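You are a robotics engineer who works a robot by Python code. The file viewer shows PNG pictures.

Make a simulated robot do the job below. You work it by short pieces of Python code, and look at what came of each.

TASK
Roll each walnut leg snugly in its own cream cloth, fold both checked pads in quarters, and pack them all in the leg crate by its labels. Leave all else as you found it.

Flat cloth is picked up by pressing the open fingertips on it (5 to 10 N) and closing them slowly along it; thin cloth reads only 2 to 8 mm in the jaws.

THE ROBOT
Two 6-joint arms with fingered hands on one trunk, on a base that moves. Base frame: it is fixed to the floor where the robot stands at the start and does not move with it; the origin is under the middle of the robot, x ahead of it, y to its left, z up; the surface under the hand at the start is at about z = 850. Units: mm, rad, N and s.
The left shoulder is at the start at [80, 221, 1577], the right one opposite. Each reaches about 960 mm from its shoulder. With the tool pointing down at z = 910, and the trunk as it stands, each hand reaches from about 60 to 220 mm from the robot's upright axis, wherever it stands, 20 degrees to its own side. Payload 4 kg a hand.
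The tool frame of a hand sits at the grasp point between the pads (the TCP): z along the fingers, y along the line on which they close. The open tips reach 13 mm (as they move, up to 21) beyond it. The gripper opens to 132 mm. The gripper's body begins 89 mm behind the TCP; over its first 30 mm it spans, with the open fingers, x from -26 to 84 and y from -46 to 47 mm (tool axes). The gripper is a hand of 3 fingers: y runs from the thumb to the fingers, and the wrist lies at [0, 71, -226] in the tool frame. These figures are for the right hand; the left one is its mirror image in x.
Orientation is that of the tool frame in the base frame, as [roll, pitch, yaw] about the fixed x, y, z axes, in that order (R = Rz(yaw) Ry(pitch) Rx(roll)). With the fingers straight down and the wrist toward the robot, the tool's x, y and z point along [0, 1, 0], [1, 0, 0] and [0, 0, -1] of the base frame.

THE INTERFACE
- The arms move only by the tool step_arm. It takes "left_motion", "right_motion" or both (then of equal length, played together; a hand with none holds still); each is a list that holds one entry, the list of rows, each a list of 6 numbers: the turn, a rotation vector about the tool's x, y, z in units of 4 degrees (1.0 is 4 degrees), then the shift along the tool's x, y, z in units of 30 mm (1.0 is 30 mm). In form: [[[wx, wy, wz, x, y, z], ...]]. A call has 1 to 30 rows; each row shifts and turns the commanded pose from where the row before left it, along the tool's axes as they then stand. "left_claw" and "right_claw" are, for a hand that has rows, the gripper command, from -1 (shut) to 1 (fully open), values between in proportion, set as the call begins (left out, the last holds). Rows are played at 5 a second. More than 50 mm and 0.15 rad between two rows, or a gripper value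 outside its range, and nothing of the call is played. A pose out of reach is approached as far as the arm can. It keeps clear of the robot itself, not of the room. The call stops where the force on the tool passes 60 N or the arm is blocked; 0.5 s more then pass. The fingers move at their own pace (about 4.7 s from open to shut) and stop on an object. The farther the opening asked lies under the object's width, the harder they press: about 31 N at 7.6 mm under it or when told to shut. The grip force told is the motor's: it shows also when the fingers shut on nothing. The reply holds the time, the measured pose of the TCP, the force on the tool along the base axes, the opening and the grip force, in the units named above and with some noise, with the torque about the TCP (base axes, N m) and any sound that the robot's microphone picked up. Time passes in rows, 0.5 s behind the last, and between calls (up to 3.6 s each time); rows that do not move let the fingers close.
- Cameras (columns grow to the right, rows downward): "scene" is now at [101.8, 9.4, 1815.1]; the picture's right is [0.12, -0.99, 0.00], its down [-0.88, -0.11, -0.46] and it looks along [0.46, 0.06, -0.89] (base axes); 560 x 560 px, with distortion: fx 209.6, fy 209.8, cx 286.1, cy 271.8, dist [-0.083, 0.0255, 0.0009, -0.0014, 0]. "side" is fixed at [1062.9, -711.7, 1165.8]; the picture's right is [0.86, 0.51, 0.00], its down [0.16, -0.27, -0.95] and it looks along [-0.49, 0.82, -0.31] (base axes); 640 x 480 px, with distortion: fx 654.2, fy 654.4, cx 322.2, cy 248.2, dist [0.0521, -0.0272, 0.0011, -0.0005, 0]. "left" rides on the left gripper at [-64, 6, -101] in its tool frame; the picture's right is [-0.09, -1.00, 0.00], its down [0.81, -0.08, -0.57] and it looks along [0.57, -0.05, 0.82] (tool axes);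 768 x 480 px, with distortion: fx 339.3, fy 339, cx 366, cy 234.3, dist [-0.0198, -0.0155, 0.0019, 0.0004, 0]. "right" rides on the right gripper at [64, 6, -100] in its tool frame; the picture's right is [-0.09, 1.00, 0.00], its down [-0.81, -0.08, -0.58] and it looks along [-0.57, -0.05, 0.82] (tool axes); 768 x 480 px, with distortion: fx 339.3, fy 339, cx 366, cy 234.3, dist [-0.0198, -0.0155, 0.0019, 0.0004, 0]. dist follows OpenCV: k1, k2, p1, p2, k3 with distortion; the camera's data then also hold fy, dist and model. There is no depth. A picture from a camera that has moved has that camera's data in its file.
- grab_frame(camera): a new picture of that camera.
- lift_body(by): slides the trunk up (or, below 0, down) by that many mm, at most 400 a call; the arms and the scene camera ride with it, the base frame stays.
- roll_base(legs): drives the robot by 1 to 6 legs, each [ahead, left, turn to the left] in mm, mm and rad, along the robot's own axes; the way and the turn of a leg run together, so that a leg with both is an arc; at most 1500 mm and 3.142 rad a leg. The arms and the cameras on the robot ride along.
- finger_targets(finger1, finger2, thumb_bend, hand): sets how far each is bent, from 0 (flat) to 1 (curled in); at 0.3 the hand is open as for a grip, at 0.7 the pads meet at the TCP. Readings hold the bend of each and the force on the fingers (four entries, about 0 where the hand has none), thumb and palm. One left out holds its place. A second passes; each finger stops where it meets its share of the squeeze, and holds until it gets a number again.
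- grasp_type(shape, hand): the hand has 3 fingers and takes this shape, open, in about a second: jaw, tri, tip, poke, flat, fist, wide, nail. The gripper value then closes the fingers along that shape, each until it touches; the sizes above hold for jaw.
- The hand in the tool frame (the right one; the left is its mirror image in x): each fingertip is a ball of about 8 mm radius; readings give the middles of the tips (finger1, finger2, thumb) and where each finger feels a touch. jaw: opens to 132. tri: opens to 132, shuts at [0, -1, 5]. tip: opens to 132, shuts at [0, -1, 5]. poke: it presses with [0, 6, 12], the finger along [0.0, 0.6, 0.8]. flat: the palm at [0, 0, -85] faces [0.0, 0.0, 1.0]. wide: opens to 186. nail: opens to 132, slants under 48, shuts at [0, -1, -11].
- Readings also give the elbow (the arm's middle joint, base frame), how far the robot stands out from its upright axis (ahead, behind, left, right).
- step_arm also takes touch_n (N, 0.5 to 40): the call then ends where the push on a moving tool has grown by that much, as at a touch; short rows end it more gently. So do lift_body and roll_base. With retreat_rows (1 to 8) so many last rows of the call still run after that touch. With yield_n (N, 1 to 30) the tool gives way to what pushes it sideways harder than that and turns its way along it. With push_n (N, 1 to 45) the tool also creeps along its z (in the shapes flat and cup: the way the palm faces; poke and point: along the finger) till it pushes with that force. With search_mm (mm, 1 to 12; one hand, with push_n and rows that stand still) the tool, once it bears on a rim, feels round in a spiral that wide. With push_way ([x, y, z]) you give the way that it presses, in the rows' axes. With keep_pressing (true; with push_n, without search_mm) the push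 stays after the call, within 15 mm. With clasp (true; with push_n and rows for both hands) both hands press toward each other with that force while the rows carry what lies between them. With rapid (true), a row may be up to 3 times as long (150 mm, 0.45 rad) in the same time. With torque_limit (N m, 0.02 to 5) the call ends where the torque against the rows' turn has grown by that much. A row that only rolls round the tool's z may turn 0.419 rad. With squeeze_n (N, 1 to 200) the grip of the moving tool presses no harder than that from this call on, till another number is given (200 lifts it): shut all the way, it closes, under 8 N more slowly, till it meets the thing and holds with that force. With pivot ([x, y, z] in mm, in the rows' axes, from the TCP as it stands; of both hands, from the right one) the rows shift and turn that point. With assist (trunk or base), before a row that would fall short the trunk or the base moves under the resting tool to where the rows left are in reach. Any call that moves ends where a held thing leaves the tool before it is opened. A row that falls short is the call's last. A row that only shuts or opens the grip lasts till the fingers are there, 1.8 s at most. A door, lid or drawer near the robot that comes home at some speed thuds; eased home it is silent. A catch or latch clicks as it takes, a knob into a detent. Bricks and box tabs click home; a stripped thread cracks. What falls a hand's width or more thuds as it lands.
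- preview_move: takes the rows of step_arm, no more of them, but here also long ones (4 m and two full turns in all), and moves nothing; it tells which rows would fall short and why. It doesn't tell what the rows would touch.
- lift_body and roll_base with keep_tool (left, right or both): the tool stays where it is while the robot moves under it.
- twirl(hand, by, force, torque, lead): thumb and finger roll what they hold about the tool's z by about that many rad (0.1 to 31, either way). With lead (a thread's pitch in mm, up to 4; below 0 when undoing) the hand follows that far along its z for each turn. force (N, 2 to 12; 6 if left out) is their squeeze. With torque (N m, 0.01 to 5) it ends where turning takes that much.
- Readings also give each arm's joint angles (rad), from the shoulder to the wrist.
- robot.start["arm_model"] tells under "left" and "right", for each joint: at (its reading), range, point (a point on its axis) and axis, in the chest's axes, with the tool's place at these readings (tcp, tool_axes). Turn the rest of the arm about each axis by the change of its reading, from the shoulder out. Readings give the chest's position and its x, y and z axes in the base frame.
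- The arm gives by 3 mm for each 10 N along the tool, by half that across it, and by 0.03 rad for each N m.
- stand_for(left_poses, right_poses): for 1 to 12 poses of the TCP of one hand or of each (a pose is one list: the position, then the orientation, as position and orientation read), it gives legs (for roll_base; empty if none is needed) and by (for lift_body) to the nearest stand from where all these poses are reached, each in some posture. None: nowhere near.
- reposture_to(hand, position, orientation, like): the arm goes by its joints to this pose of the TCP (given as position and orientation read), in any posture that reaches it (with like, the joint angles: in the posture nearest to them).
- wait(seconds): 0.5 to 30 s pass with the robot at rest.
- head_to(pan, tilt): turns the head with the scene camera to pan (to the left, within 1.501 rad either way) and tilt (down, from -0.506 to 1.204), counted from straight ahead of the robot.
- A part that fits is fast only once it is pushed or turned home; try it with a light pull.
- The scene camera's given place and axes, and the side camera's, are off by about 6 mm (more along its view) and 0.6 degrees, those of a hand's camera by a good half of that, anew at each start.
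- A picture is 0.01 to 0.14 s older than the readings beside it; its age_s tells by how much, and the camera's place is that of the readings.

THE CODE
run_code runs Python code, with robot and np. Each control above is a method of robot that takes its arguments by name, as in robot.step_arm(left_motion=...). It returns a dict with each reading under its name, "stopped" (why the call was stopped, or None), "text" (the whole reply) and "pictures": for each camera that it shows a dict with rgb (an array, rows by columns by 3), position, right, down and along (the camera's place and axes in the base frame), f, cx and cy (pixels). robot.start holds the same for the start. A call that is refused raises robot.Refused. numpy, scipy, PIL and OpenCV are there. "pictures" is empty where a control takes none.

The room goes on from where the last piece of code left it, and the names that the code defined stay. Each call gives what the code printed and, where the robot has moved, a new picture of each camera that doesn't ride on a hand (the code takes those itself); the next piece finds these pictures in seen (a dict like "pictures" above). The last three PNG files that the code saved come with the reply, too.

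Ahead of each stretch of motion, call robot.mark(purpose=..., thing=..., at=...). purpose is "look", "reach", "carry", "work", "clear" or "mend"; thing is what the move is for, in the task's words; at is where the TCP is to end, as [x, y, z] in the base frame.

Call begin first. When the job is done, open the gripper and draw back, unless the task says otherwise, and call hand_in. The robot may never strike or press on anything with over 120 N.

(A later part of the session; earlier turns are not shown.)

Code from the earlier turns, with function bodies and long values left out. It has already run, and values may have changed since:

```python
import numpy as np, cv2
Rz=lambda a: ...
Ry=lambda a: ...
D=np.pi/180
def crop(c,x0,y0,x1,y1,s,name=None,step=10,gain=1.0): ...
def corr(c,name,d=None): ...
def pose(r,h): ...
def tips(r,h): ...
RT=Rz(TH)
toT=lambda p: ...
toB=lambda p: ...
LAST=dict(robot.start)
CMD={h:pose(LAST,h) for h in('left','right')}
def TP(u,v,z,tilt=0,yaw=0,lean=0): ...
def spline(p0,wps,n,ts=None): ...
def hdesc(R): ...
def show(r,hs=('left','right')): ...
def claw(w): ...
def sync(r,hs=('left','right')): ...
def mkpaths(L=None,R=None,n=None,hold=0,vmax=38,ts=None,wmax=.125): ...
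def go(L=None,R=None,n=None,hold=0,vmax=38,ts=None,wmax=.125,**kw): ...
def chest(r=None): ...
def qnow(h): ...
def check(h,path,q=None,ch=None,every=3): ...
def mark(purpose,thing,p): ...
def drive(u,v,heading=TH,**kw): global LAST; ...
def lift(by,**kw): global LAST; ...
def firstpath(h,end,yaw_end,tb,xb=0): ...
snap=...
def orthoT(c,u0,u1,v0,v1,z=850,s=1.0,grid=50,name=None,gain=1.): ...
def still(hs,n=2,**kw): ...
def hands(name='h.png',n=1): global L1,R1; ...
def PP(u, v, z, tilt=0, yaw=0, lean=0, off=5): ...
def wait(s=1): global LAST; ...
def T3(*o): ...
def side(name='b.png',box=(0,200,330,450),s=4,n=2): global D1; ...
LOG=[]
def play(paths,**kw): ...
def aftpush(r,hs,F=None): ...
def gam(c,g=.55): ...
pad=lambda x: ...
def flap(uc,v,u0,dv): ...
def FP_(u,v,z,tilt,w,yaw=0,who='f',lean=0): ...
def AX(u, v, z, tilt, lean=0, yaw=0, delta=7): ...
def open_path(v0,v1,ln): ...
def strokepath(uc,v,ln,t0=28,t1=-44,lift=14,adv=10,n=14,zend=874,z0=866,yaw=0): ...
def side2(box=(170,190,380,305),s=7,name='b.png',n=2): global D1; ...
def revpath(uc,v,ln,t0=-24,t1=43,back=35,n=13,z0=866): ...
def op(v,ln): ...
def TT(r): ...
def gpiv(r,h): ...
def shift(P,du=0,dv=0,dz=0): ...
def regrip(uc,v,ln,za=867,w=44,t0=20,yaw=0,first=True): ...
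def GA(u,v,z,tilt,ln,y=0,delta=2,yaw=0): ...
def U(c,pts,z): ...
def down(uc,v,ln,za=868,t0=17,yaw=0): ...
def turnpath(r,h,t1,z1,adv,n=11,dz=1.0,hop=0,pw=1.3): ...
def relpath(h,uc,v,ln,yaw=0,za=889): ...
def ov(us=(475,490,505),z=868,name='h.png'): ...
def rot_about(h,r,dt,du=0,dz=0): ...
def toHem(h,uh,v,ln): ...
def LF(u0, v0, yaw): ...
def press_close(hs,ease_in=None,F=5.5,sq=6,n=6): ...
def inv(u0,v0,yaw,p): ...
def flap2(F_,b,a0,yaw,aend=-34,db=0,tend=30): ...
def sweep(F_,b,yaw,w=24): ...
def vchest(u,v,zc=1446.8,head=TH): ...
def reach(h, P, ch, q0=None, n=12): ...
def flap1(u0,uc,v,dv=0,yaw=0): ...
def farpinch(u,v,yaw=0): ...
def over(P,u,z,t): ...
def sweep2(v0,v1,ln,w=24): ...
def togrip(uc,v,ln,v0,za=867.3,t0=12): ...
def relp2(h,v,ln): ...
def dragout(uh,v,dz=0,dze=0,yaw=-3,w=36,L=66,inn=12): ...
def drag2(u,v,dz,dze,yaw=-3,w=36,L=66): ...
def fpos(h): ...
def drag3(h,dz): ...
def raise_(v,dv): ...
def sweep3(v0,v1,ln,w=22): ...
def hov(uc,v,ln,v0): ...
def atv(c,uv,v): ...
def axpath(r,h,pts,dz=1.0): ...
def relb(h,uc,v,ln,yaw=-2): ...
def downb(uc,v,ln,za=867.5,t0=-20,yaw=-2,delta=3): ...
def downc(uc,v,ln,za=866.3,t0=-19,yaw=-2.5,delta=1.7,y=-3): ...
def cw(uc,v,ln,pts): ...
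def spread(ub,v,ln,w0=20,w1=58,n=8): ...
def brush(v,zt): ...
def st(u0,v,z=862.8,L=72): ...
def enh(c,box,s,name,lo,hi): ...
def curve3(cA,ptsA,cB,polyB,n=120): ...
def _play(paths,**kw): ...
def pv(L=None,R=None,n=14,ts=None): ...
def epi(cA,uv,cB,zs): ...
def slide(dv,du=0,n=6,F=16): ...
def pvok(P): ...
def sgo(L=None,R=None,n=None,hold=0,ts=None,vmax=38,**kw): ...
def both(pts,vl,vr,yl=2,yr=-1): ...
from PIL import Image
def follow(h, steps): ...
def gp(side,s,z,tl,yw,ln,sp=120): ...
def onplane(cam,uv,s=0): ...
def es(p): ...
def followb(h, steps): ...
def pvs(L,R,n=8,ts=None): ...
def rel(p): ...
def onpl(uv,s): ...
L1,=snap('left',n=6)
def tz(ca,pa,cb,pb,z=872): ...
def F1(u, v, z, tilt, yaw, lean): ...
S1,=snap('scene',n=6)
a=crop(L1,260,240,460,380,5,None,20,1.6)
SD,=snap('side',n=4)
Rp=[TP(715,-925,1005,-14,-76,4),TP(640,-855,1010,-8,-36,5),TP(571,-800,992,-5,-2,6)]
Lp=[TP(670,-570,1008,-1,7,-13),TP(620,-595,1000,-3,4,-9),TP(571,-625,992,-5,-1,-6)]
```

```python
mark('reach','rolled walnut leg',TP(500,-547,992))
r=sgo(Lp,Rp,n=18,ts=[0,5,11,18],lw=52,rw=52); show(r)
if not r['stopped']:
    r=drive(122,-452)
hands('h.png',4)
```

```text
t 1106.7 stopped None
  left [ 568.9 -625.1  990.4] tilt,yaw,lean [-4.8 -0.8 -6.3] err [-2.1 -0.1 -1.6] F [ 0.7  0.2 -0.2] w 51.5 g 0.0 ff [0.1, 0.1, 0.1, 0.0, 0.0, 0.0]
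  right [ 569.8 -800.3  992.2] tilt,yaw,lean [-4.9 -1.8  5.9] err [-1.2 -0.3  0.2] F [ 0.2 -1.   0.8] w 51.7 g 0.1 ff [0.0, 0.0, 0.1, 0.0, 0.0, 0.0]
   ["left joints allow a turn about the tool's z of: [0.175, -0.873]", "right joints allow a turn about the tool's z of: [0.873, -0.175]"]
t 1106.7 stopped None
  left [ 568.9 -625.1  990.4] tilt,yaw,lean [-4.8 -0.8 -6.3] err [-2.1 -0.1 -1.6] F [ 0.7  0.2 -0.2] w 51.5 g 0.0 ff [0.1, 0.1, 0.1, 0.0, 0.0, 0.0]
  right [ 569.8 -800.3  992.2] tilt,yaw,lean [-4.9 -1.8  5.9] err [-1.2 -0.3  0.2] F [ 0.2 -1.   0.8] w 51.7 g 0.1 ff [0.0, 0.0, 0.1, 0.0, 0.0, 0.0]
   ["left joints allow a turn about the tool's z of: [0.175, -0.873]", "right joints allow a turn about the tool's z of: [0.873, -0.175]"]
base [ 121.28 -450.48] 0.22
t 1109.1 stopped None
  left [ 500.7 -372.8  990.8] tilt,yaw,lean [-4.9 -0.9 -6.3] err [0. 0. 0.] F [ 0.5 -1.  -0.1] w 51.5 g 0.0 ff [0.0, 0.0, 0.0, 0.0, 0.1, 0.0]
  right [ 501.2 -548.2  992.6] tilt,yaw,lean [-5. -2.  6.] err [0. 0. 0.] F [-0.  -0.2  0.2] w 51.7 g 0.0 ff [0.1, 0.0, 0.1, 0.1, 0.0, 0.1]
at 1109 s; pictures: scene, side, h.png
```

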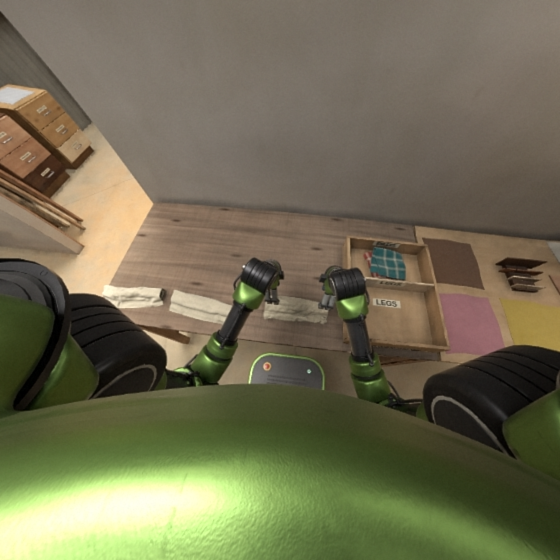

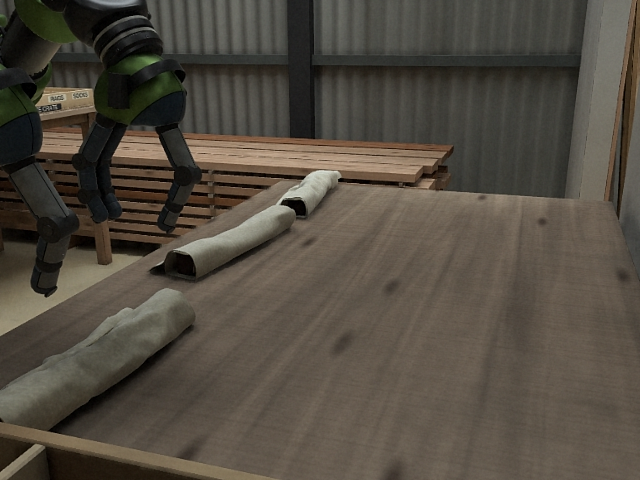

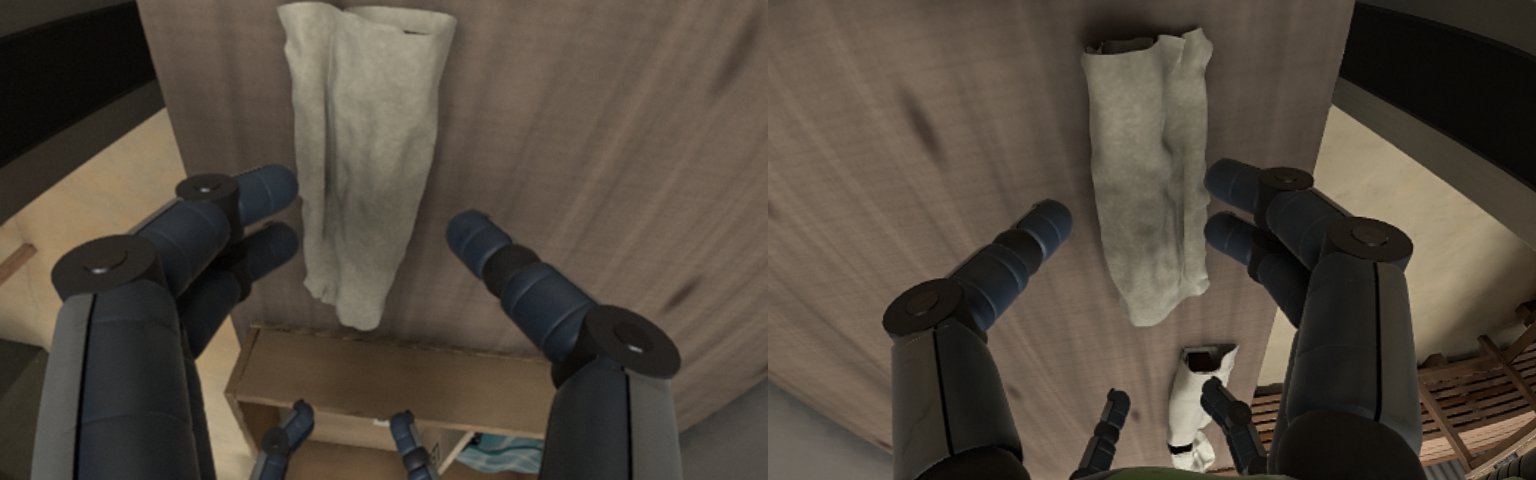

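```python
L1,R1=snap('left','right',n=8); S1,SD=snap('scene','side',n=6)
a=orthoT(L1,400,560,-620,-290,z=878,s=3,grid=20,gain=1.5); b=orthoT(R1,400,560,-620,-290,z=878,s=3,grid=20,gain=1.5)
Image.fromarray(np.vstack([a,b])).save('a.png')
a=crop(gam(R1,0.55),300,10,460,110,5,None,10); b=crop(gam(L1,0.6),270,0,470,100,4,None,10)
Image.fromarray(np.vstack([a,b])).save('b.png')
a=crop(gam(SD,0.6),0,160,350,440,3,'c.png',20)
```

```text
at 1109 s; pictures: a.png, b.png, c.png
```

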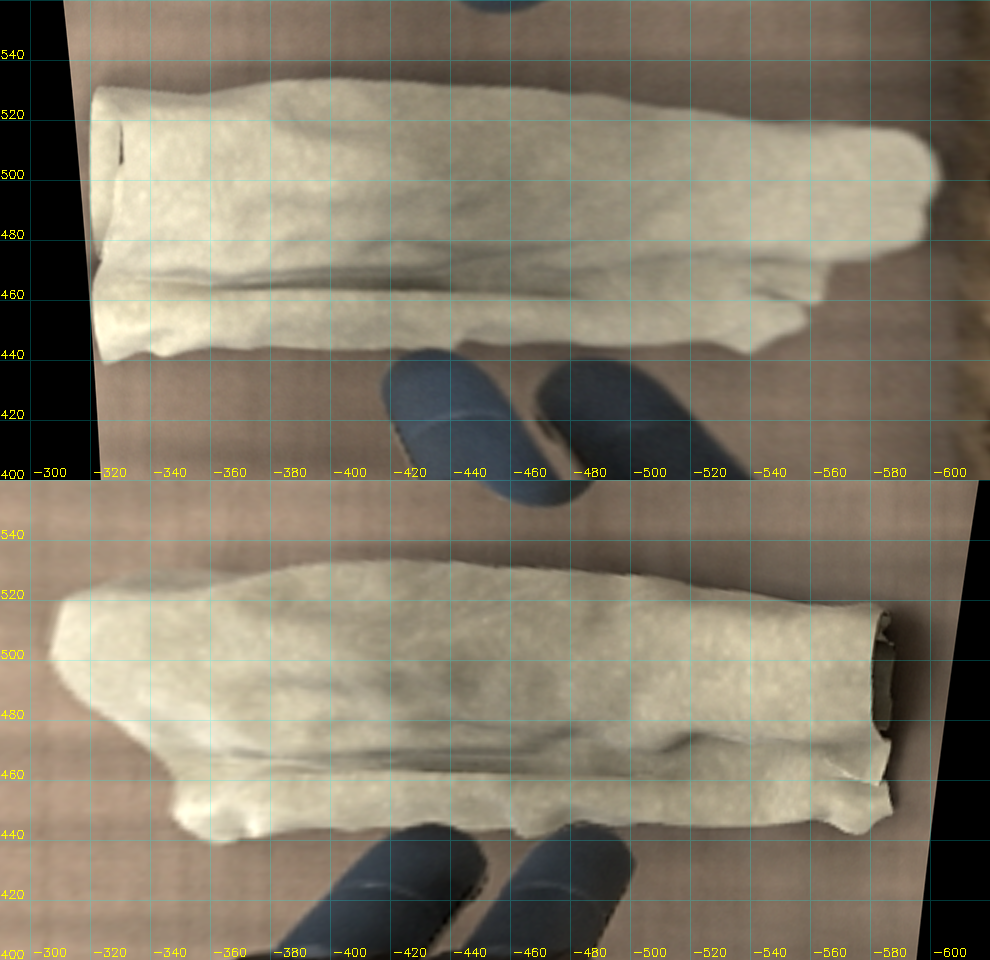

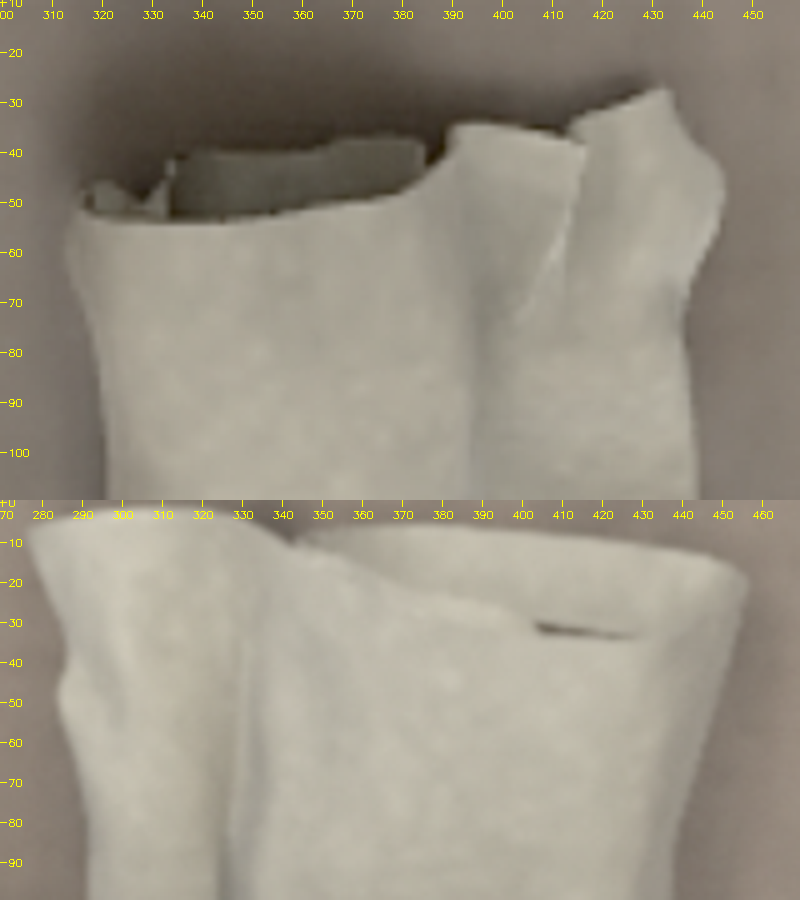

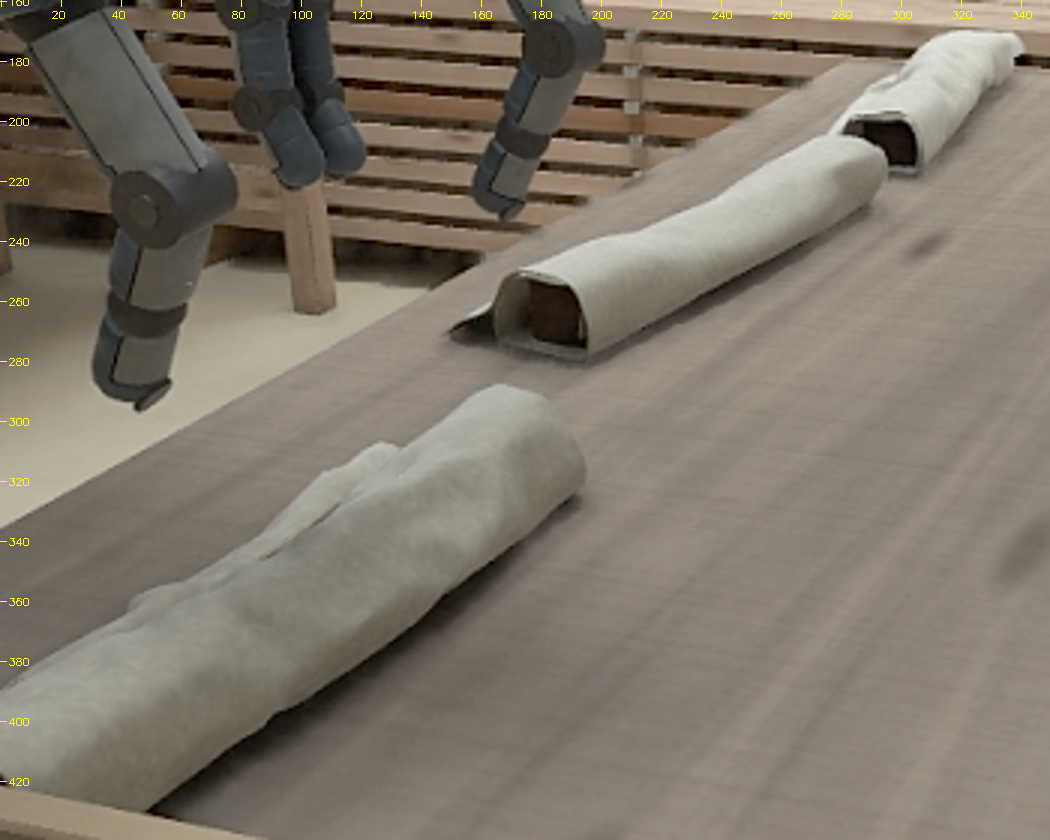

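```python
P0=robot.start['pictures']; print(P0.keys())
c0=corr(P0['side'],'side'); s0=corr(P0['scene'],'scene')
orthoT(s0,350,1000,-650,420,z=866,s=1.0,grid=50,name='a.png',gain=1.3)
Image.fromarray(gam(c0,0.6)['rgb']).resize((1280,960),Image.BICUBIC).save('b.png')
import glob,os
print(sorted(glob.glob('*.png'),key=os.path.getmtime)[:50])
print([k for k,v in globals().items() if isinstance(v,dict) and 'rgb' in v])
```

```text
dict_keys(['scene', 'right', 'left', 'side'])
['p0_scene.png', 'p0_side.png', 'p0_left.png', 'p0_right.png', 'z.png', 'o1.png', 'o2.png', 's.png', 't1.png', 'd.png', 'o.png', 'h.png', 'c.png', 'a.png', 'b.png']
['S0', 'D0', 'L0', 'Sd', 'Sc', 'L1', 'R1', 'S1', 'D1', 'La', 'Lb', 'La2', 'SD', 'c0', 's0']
at 1109 s; pictures: a.png, b.png
```

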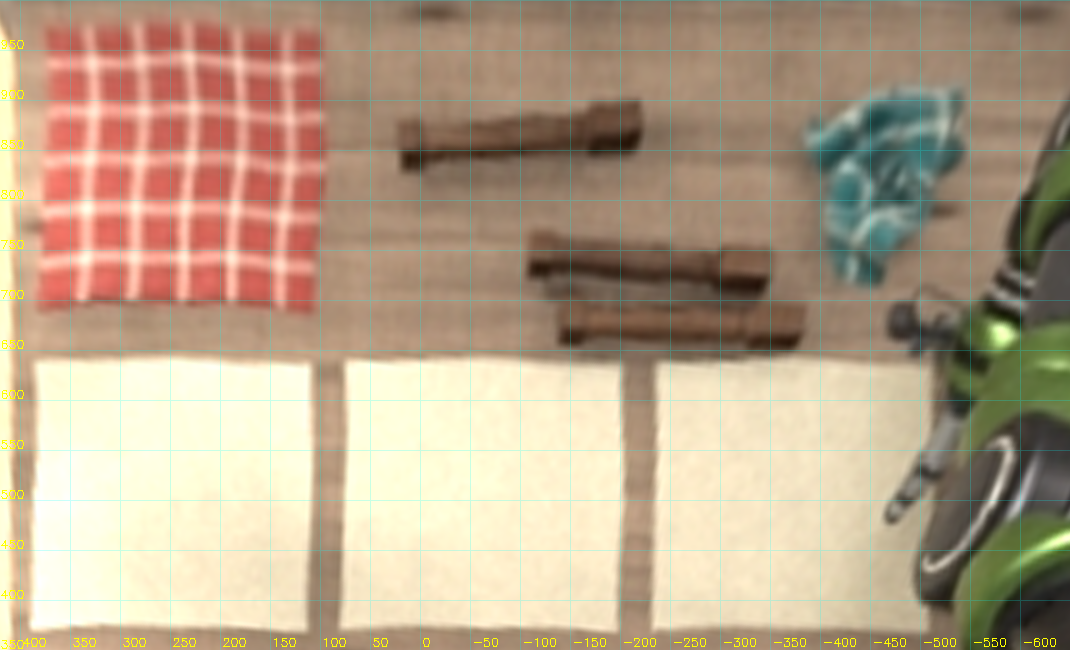

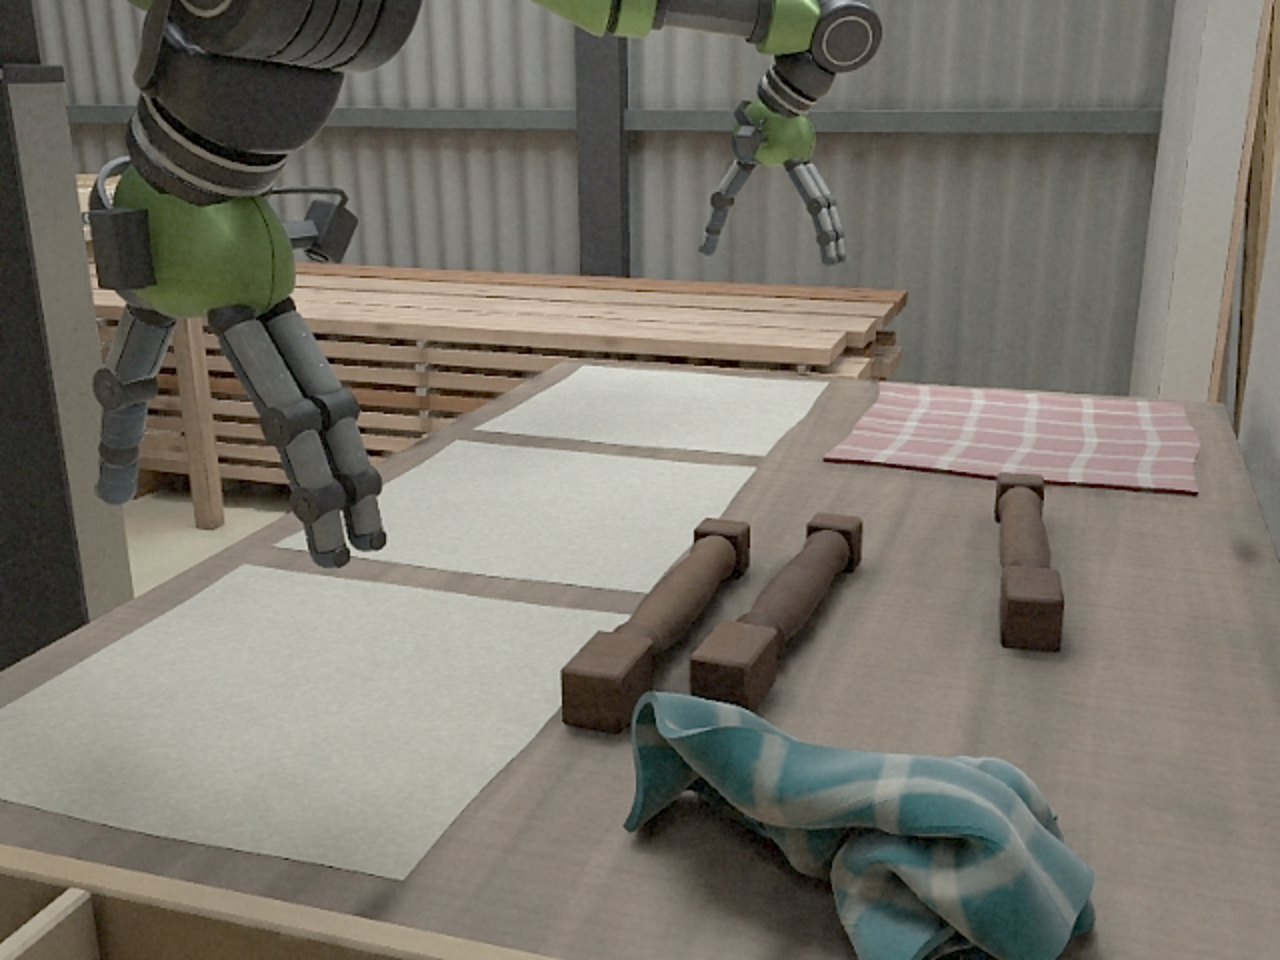

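```python
gl=GA(502,-382,866.5,-2,-6,delta=0,yaw=-1); gr=GA(499,-492,866.5,-2,6,delta=0,yaw=-1)
mark('reach','rolled walnut leg',gr)
r=sgo([shift(gl,0,2,70),shift(gl,0,0,30)],[shift(gr,0,-12,70),shift(gr,0,0,30)],n=9,lw=70,rw=70); show(r); TT(r)
hands('h.png',3)
SD,=snap('side',n=3); crop(gam(SD,0.6),0,200,260,460,3,'c.png',20);
```

```text
t 1111.3 stopped None
  left [ 502.5 -382.4  901.6] tilt,yaw,lean [-2.1 -1.3 -5.7] err [ 0.3 -0.9  0.1] F [ 0.3 -0.3 -0.2] w 69.2 g 0.1 ff [0.0, 0.0, 0.0, 0.0, 0.1, 0.0]
  right [ 499.5 -493.9  901.4] tilt,yaw,lean [-2.3 -0.8  6.3] err [ 0.4 -1.4 -0.1] F [ 0.1 -0.2  0.6] w 68.4 g 0.0 ff [0.0, 0.0, 0.0, 0.0, 0.0, 0.0]
   ["left joints allow a turn about the tool's z of: [0.175, -1.396]", "right joints allow a turn about the tool's z of: [1.222, -0.349]"]
t 1111.3 stopped None
  left [ 502.5 -382.4  901.6] tilt,yaw,lean [-2.1 -1.3 -5.7] err [ 0.3 -0.9  0.1] F [ 0.3 -0.3 -0.2] w 69.2 g 0.1 ff [0.0, 0.0, 0.0, 0.0, 0.1, 0.0]
  right [ 499.5 -493.9  901.4] tilt,yaw,lean [-2.3 -0.8  6.3] err [ 0.4 -1.4 -0.1] F [ 0.1 -0.2  0.6] w 68.4 g 0.0 ff [0.0, 0.0, 0.0, 0.0, 0.0, 0.0]
   ["left joints allow a turn about the tool's z of: [0.175, -1.396]", "right joints allow a turn about the tool's z of: [1.222, -0.349]"]
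   tips left [[460.2, -369.5, 897.1], [459.0, -393.3, 898.0], [545.8, -384.7, 895.3]] gap 86.3
   tips right [[457.3, -504.6, 896.5], [457.6, -480.7, 899.6], [543.7, -493.7, 895.9]] gap 86.2
at 1111 s; pictures: scene, side, h.png, c.png
```

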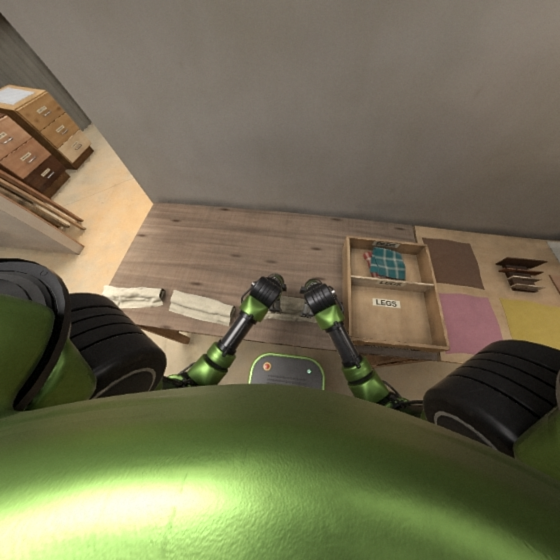

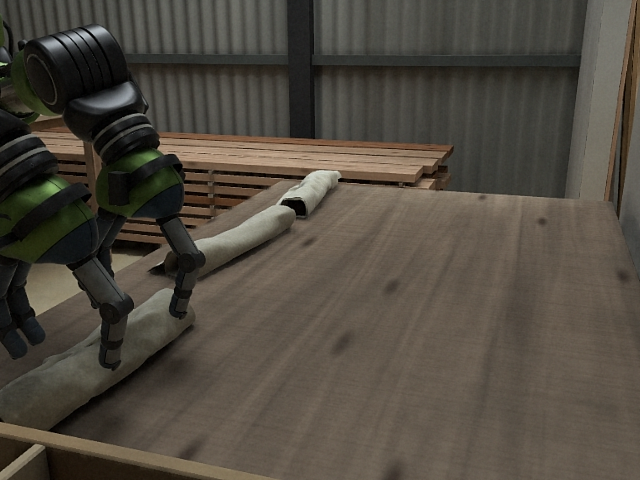

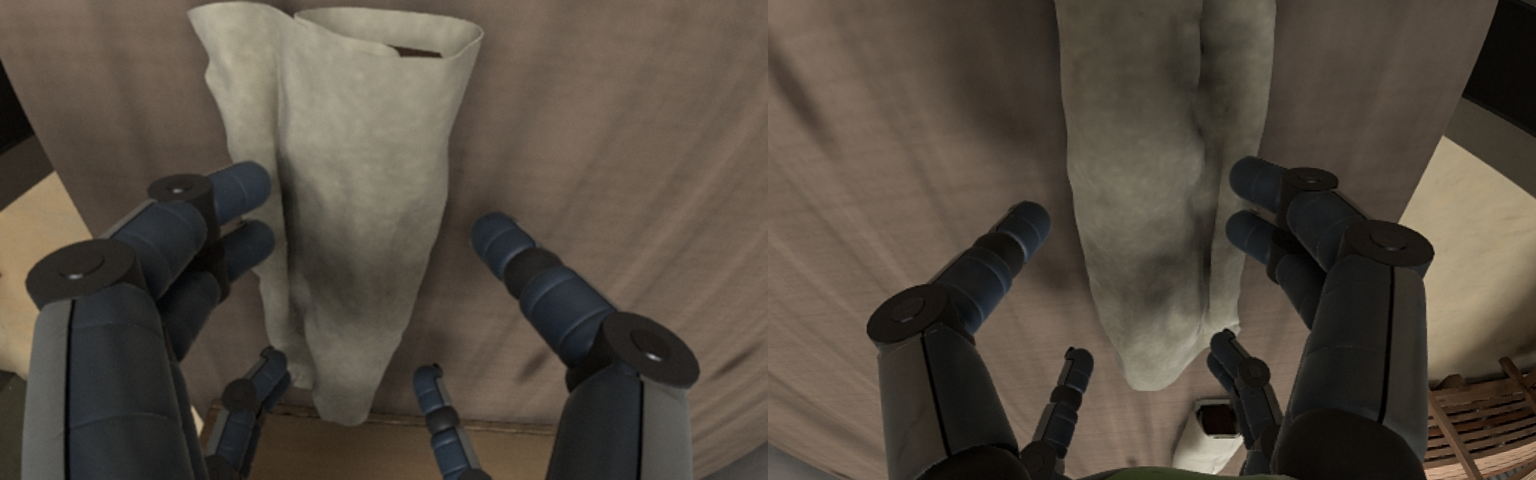

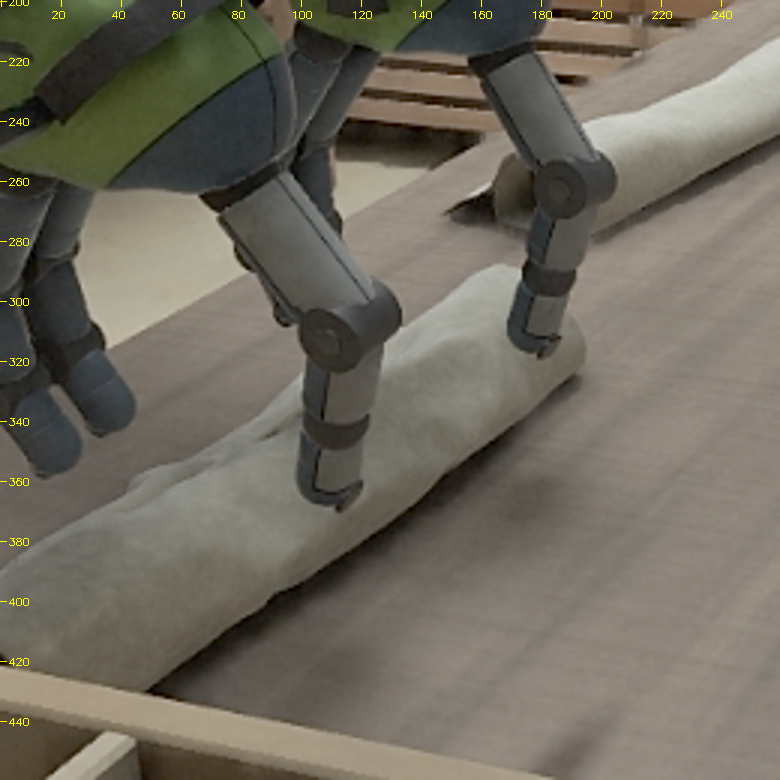

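```python
L1,R1=snap('left','right',n=8)
crop(gam(L1,0.6),180,0,500,120,4,'a.png',10)
print(toT(L1['position']))
for z in (855,868,881): print(z,U(L1,[(388,45),(440,52),(441,57),(400,57)],z))
a=orthoT(L1,420,560,-600,-300,z=872,s=3,grid=20,gain=1.5); b=orthoT(R1,420,560,-600,-300,z=872,s=3,grid=20,gain=1.5)
Image.fromarray(np.vstack([a,b])).save('b.png')
```

```text
[ 499.27 -307.93  991.45]
855 [[503.2, -333.6, 855.0], [522.2, -334.3, 855.0], [522.9, -335.9, 855.0], [508.0, -337.2, 855.0]]
868 [[502.8, -331.2, 868.0], [520.0, -331.8, 868.0], [520.6, -333.3, 868.0], [507.2, -334.4, 868.0]]
881 [[502.5, -328.7, 881.0], [517.8, -329.3, 881.0], [518.4, -330.6, 881.0], [506.4, -331.6, 881.0]]
at 1111 s; pictures: a.png, b.png
```

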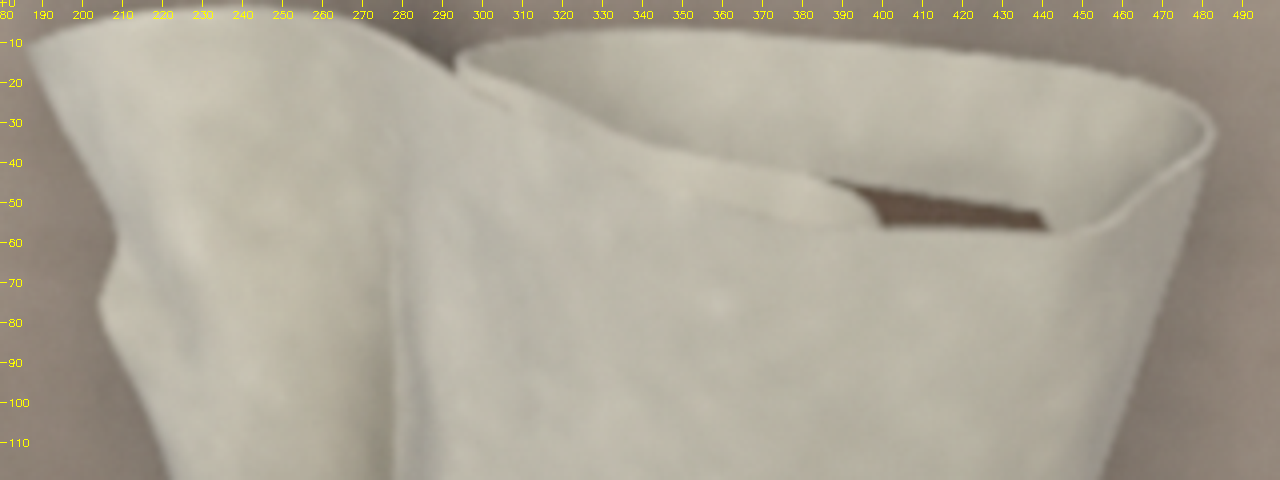

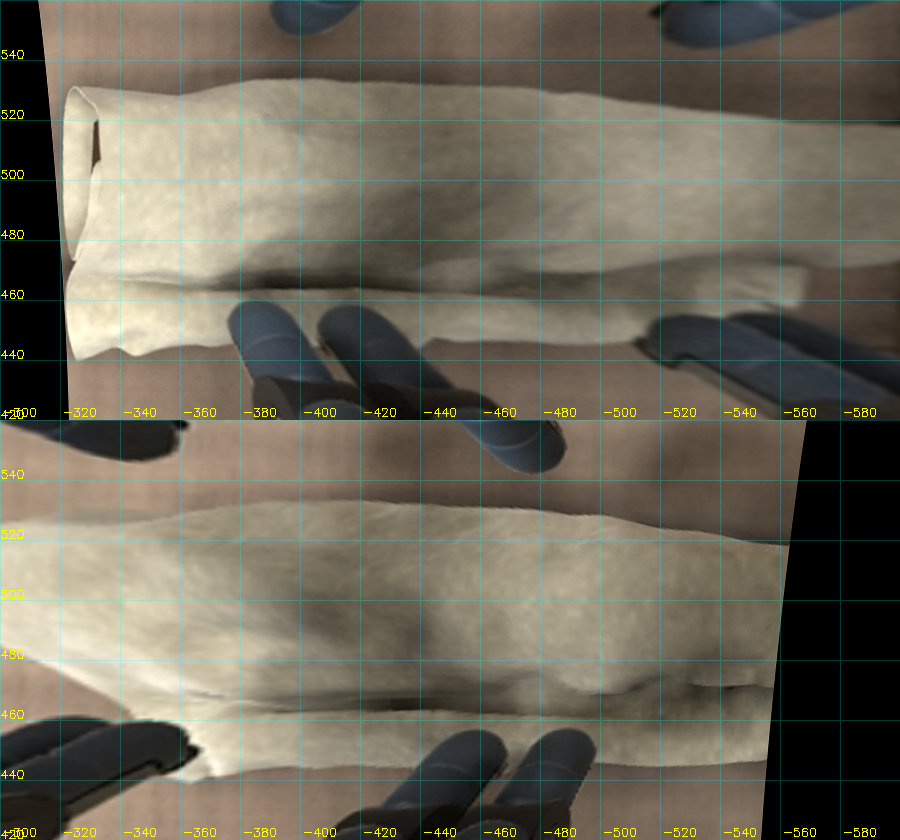

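```python
gl=GA(505,-383,866.5,-2,-6,delta=0,yaw=-1.5); gr=GA(502,-492,866,-2,6,delta=0,yaw=-1.5)
r=sgo(gl,gr,n=6,touch_n=8); show(r)
if not r['stopped']:
    r=still(('left','right'),11,lw=0,rw=0,squeeze_n=14); show(r); TT(r)
hands('h.png',3)
SD,=snap('side',n=3); crop(gam(SD,0.6),0,200,260,460,3,'c.png',20);
```

```text
t 1113.2 stopped None
  left [ 506.  -383.9  871.7] tilt,yaw,lean [-2.  -1.3 -5.7] err [ 0.8 -1.4  0.2] F [-0.1 -0.2  0.1] w 69.2 g 0.1 ff [0.1, 0.0, 0.0, 0.1, 0.0, 0.0]
  right [ 502.  -493.9  870.4] tilt,yaw,lean [-2.3 -1.3  6.3] err [-0.2 -1.4 -0.6] F [ 0.3 -0.8  1.8] w 68.4 g 0.2 ff [0.1, 0.0, 0.0, 0.1, 0.0, 0.0]
   ["left joints allow a turn about the tool's z of: [0.175, -1.571]", "right joints allow a turn about the tool's z of: [1.396, -0.349]"]
t 1113.2 stopped None
  left [ 506.  -383.9  871.7] tilt,yaw,lean [-2.  -1.3 -5.7] err [ 0.8 -1.4  0.2] F [-0.1 -0.2  0.1] w 69.2 g 0.1 ff [0.1, 0.0, 0.0, 0.1, 0.0, 0.0]
  right [ 502.  -493.9  870.4] tilt,yaw,lean [-2.3 -1.3  6.3] err [-0.2 -1.4 -0.6] F [ 0.3 -0.8  1.8] w 68.4 g 0.2 ff [0.1, 0.0, 0.0, 0.1, 0.0, 0.0]
   ["left joints allow a turn about the tool's z of: [0.175, -1.571]", "right joints allow a turn about the tool's z of: [1.396, -0.349]"]
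t 1118.0 stopped None
  left [ 505.6 -383.9  871. ] tilt,yaw,lean [-2.1 -1.4 -5.7] err [ 0.4 -1.4 -0.5] F [-0.5 -0.3 -0.2] w 26.3 g 14.0 ff [0.0, 0.3, 0.0, 0.0, 6.0, 0.0]
  right [ 502.2 -493.9  870.5] tilt,yaw,lean [-2.2 -1.3  6.3] err [ 0.  -1.4 -0.5] F [ 1.2 -0.7  1.8] w 28.6 g 14.1 ff [0.0, 0.0, 0.0, 0.0, 0.7, 0.0]
   ['left_mean force: [0.04, -0.21, 0.1]', 'left_touch: [-, -, [0.2, -18.6, 2.3]]', 'right_mean force: [0.63, -0.56, 2.07]', 'right_touch: [-, -, [-0.2, -16.7, 3.3]]', "left joints allow a turn about the tool's z of: [0.175, -1.571]", "right joints allow a turn about the tool's z of: [1.396, -0.349]"]
t 1118.0 stopped None
  left [ 505.6 -383.9  871. ] tilt,yaw,lean [-2.1 -1.4 -5.7] err [ 0.4 -1.4 -0.5] F [-0.5 -0.3 -0.2] w 26.3 g 14.0 ff [0.0, 0.3, 0.0, 0.0, 6.0, 0.0]
  right [ 502.2 -493.9  870.5] tilt,yaw,lean [-2.2 -1.3  6.3] err [ 0.  -1.4 -0.5] F [ 1.2 -0.7  1.8] w 28.6 g 14.1 ff [0.0, 0.0, 0.0, 0.0, 0.7, 0.0]
   ['left_mean force: [0.04, -0.21, 0.1]', 'left_touch: [-, -, [0.2, -18.6, 2.3]]', 'right_mean force: [0.63, -0.56, 2.07]', 'right_touch: [-, -, [-0.2, -16.7, 3.3]]', "left joints allow a turn about the tool's z of: [0.175, -1.571]", "right joints allow a turn about the tool's z of: [1.396, -0.349]"]
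   tips left [[487.6, -372.4, 864.5], [486.0, -395.3, 866.7], [530.1, -384.9, 865.4]] gap 43.3
   tips right [[480.8, -505.7, 863.9], [480.7, -481.9, 867.9], [527.4, -494.3, 865.8]] gap 46.6
at 1118 s; pictures: scene, side, h.png, c.png
```

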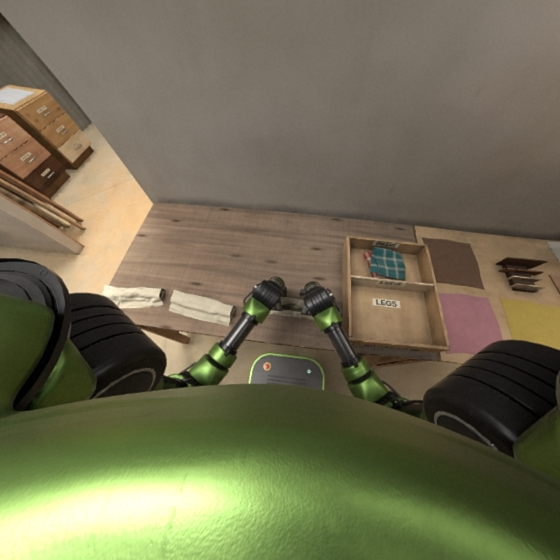

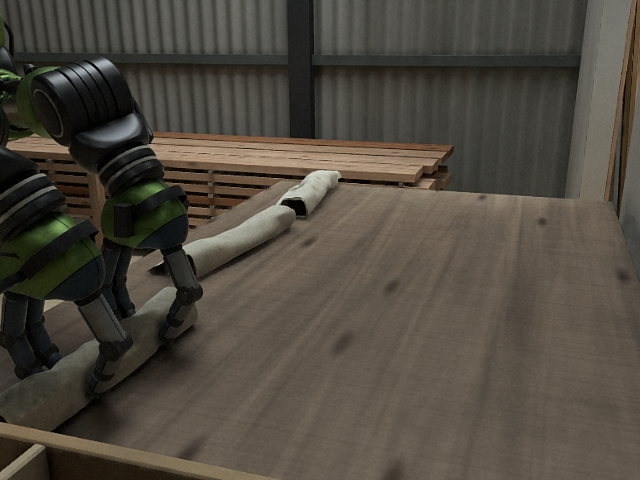

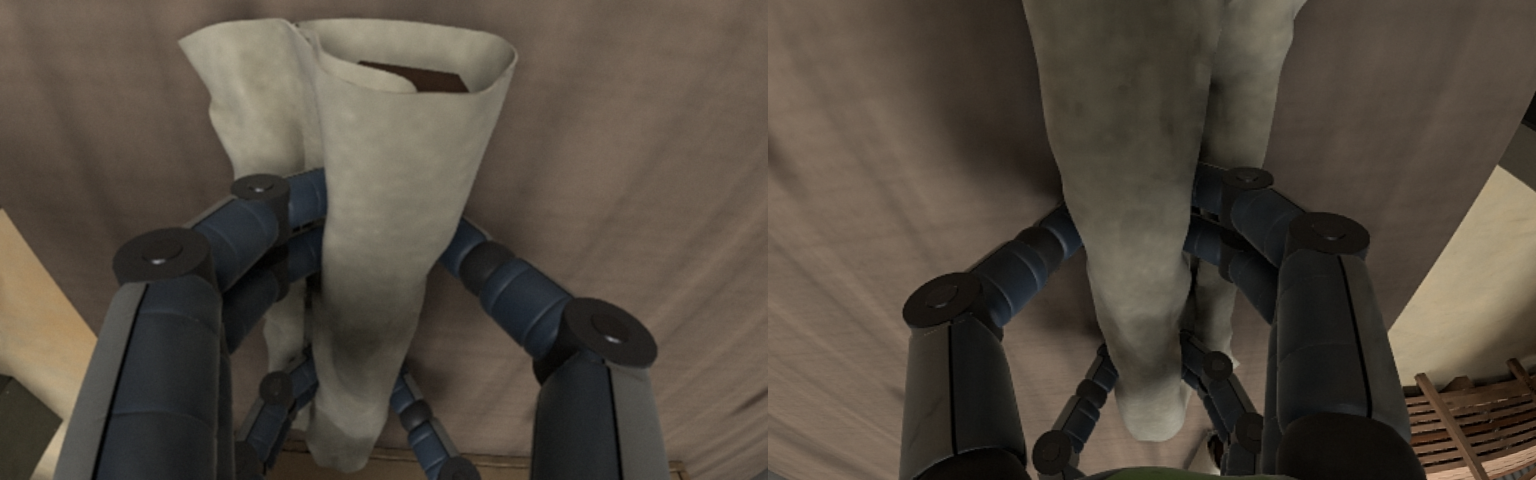

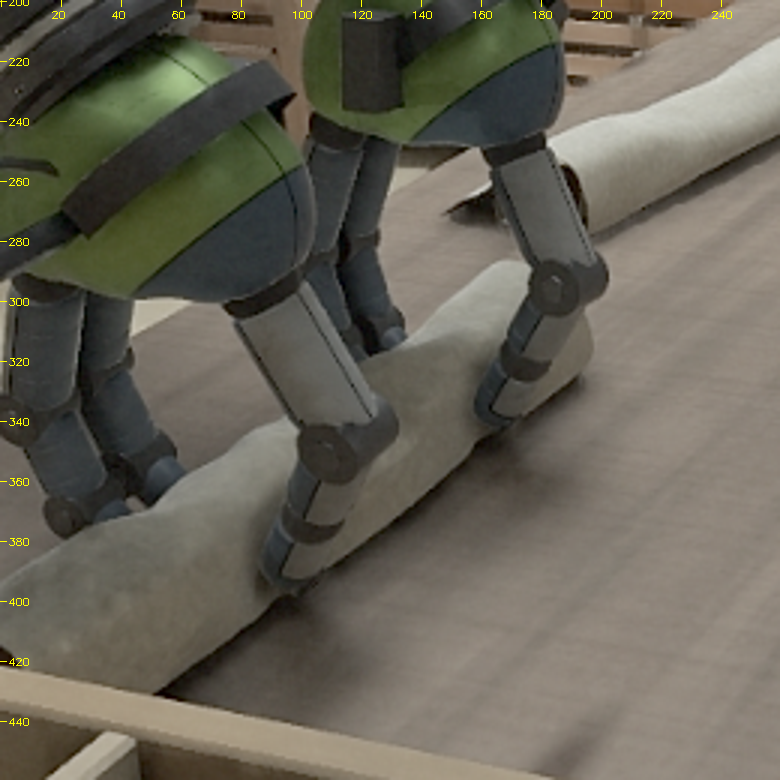

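```python
def grasp_ref(r):
    global GR
    m={}
    for h in('left','right'):
        t=np.array([toT(x) for x in tips(r,h)]); m[h]=((t[0]+t[1])/2+t[2])/2
    c=(m['left']+m['right'])/2; d=m['left']-m['right']; yaw=np.degrees(np.arctan2(-d[0],d[1]))
    GR=dict(c=c,yaw=yaw,tilt=hdesc(CMD['left'][1])[0],P={h:CMD[h] for h in m}); print('grasp centre',c.round(1),'yaw %.1f'%yaw)
def RP(u,v,z,tilt,yaw=0):
    M=RT@Rz(yaw*D)@Ry(-(tilt-GR['tilt'])*D)@Rz(-GR['yaw']*D)@RT.T
    return [(toB([u,v,z])+M@(GR['P'][h][0]-toB(GR['c'])),M@GR['P'][h][1]) for h in('left','right')]
def RW(pts):
    W=[RP(*p) for p in pts]; return [w[0] for w in W],[w[1] for w in W]
grasp_ref(r)
Lp,Rp=RW([(506,-440,895,-2,-2),(500,-448,930,0,-1)])
print(hdesc(Lp[-1][1]),toT(Lp[-1][0]),toT(Rp[-1][0]))
mark('carry','rolled walnut leg',RP(445,-825,878,-5)[1])
r=sgo(Lp,Rp,n=7,hold=2); show(r); TT(r)
hands('h.png',3)
SD,=snap('side',n=3); crop(gam(SD,0.6),0,200,260,460,3,'c.png',20);
```

```text
grasp centre [ 506.3 -439.2  865.7] yaw -2.3
[ 0.02 -0.44 -6.02] [ 497.45 -391.32  935.67] [ 496.88 -501.4   935.22]
t 1119.9 stopped None
  left [ 497.6 -392.9  935.5] tilt,yaw,lean [ 0.1 -0.6 -5.7] err [ 0.2 -1.6 -0.2] F [ 0.2 -0.8 -1.2] w 26.5 g 14.3 ff [0.0, 0.2, 0.0, 0.0, 6.3, 0.1]
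  right [ 496.8 -503.   934.8] tilt,yaw,lean [-0.2 -0.3  6.1] err [-0.1 -1.6 -0.4] F [0.7 0.4 0.1] w 28.6 g 14.3 ff [0.2, 0.1, 0.0, 0.1, 0.8, 0.1]
   ['left_mean force: [0.04, -1.18, -1.12]', 'left_touch: [-, [11.8, 11.5, 2.8], [-0.2, -19.8, 1.4]]', 'right_mean force: [0.53, 0.42, 0.02]', 'right_touch: [-, -, [-0.3, -17.1, 1.3]]', "left joints allow a turn about the tool's z of: [0.349, -1.222]", "right joints allow a turn about the tool's z of: [1.222, -0.349]"]
t 1119.9 stopped None
  left [ 497.6 -392.9  935.5] tilt,yaw,lean [ 0.1 -0.6 -5.7] err [ 0.2 -1.6 -0.2] F [ 0.2 -0.8 -1.2] w 26.5 g 14.3 ff [0.0, 0.2, 0.0, 0.0, 6.3, 0.1]
  right [ 496.8 -503.   934.8] tilt,yaw,lean [-0.2 -0.3  6.1] err [-0.1 -1.6 -0.4] F [0.7 0.4 0.1] w 28.6 g 14.3 ff [0.2, 0.1, 0.0, 0.1, 0.8, 0.1]
   ['left_mean force: [0.04, -1.18, -1.12]', 'left_touch: [-, [11.8, 11.5, 2.8], [-0.2, -19.8, 1.4]]', 'right_mean force: [0.53, 0.42, 0.02]', 'right_touch: [-, -, [-0.3, -17.1, 1.3]]', "left joints allow a turn about the tool's z of: [0.349, -1.222]", "right joints allow a turn about the tool's z of: [1.222, -0.349]"]
   tips left [[479.7, -381.7, 928.3], [478.4, -404.6, 930.4], [522.3, -393.4, 930.8]] gap 43.3
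   tips right [[475.8, -515.1, 927.5], [475.2, -491.4, 931.4], [522.1, -503.0, 931.0]] gap 46.6
at 1120 s; pictures: scene, side, h.png, c.png
```

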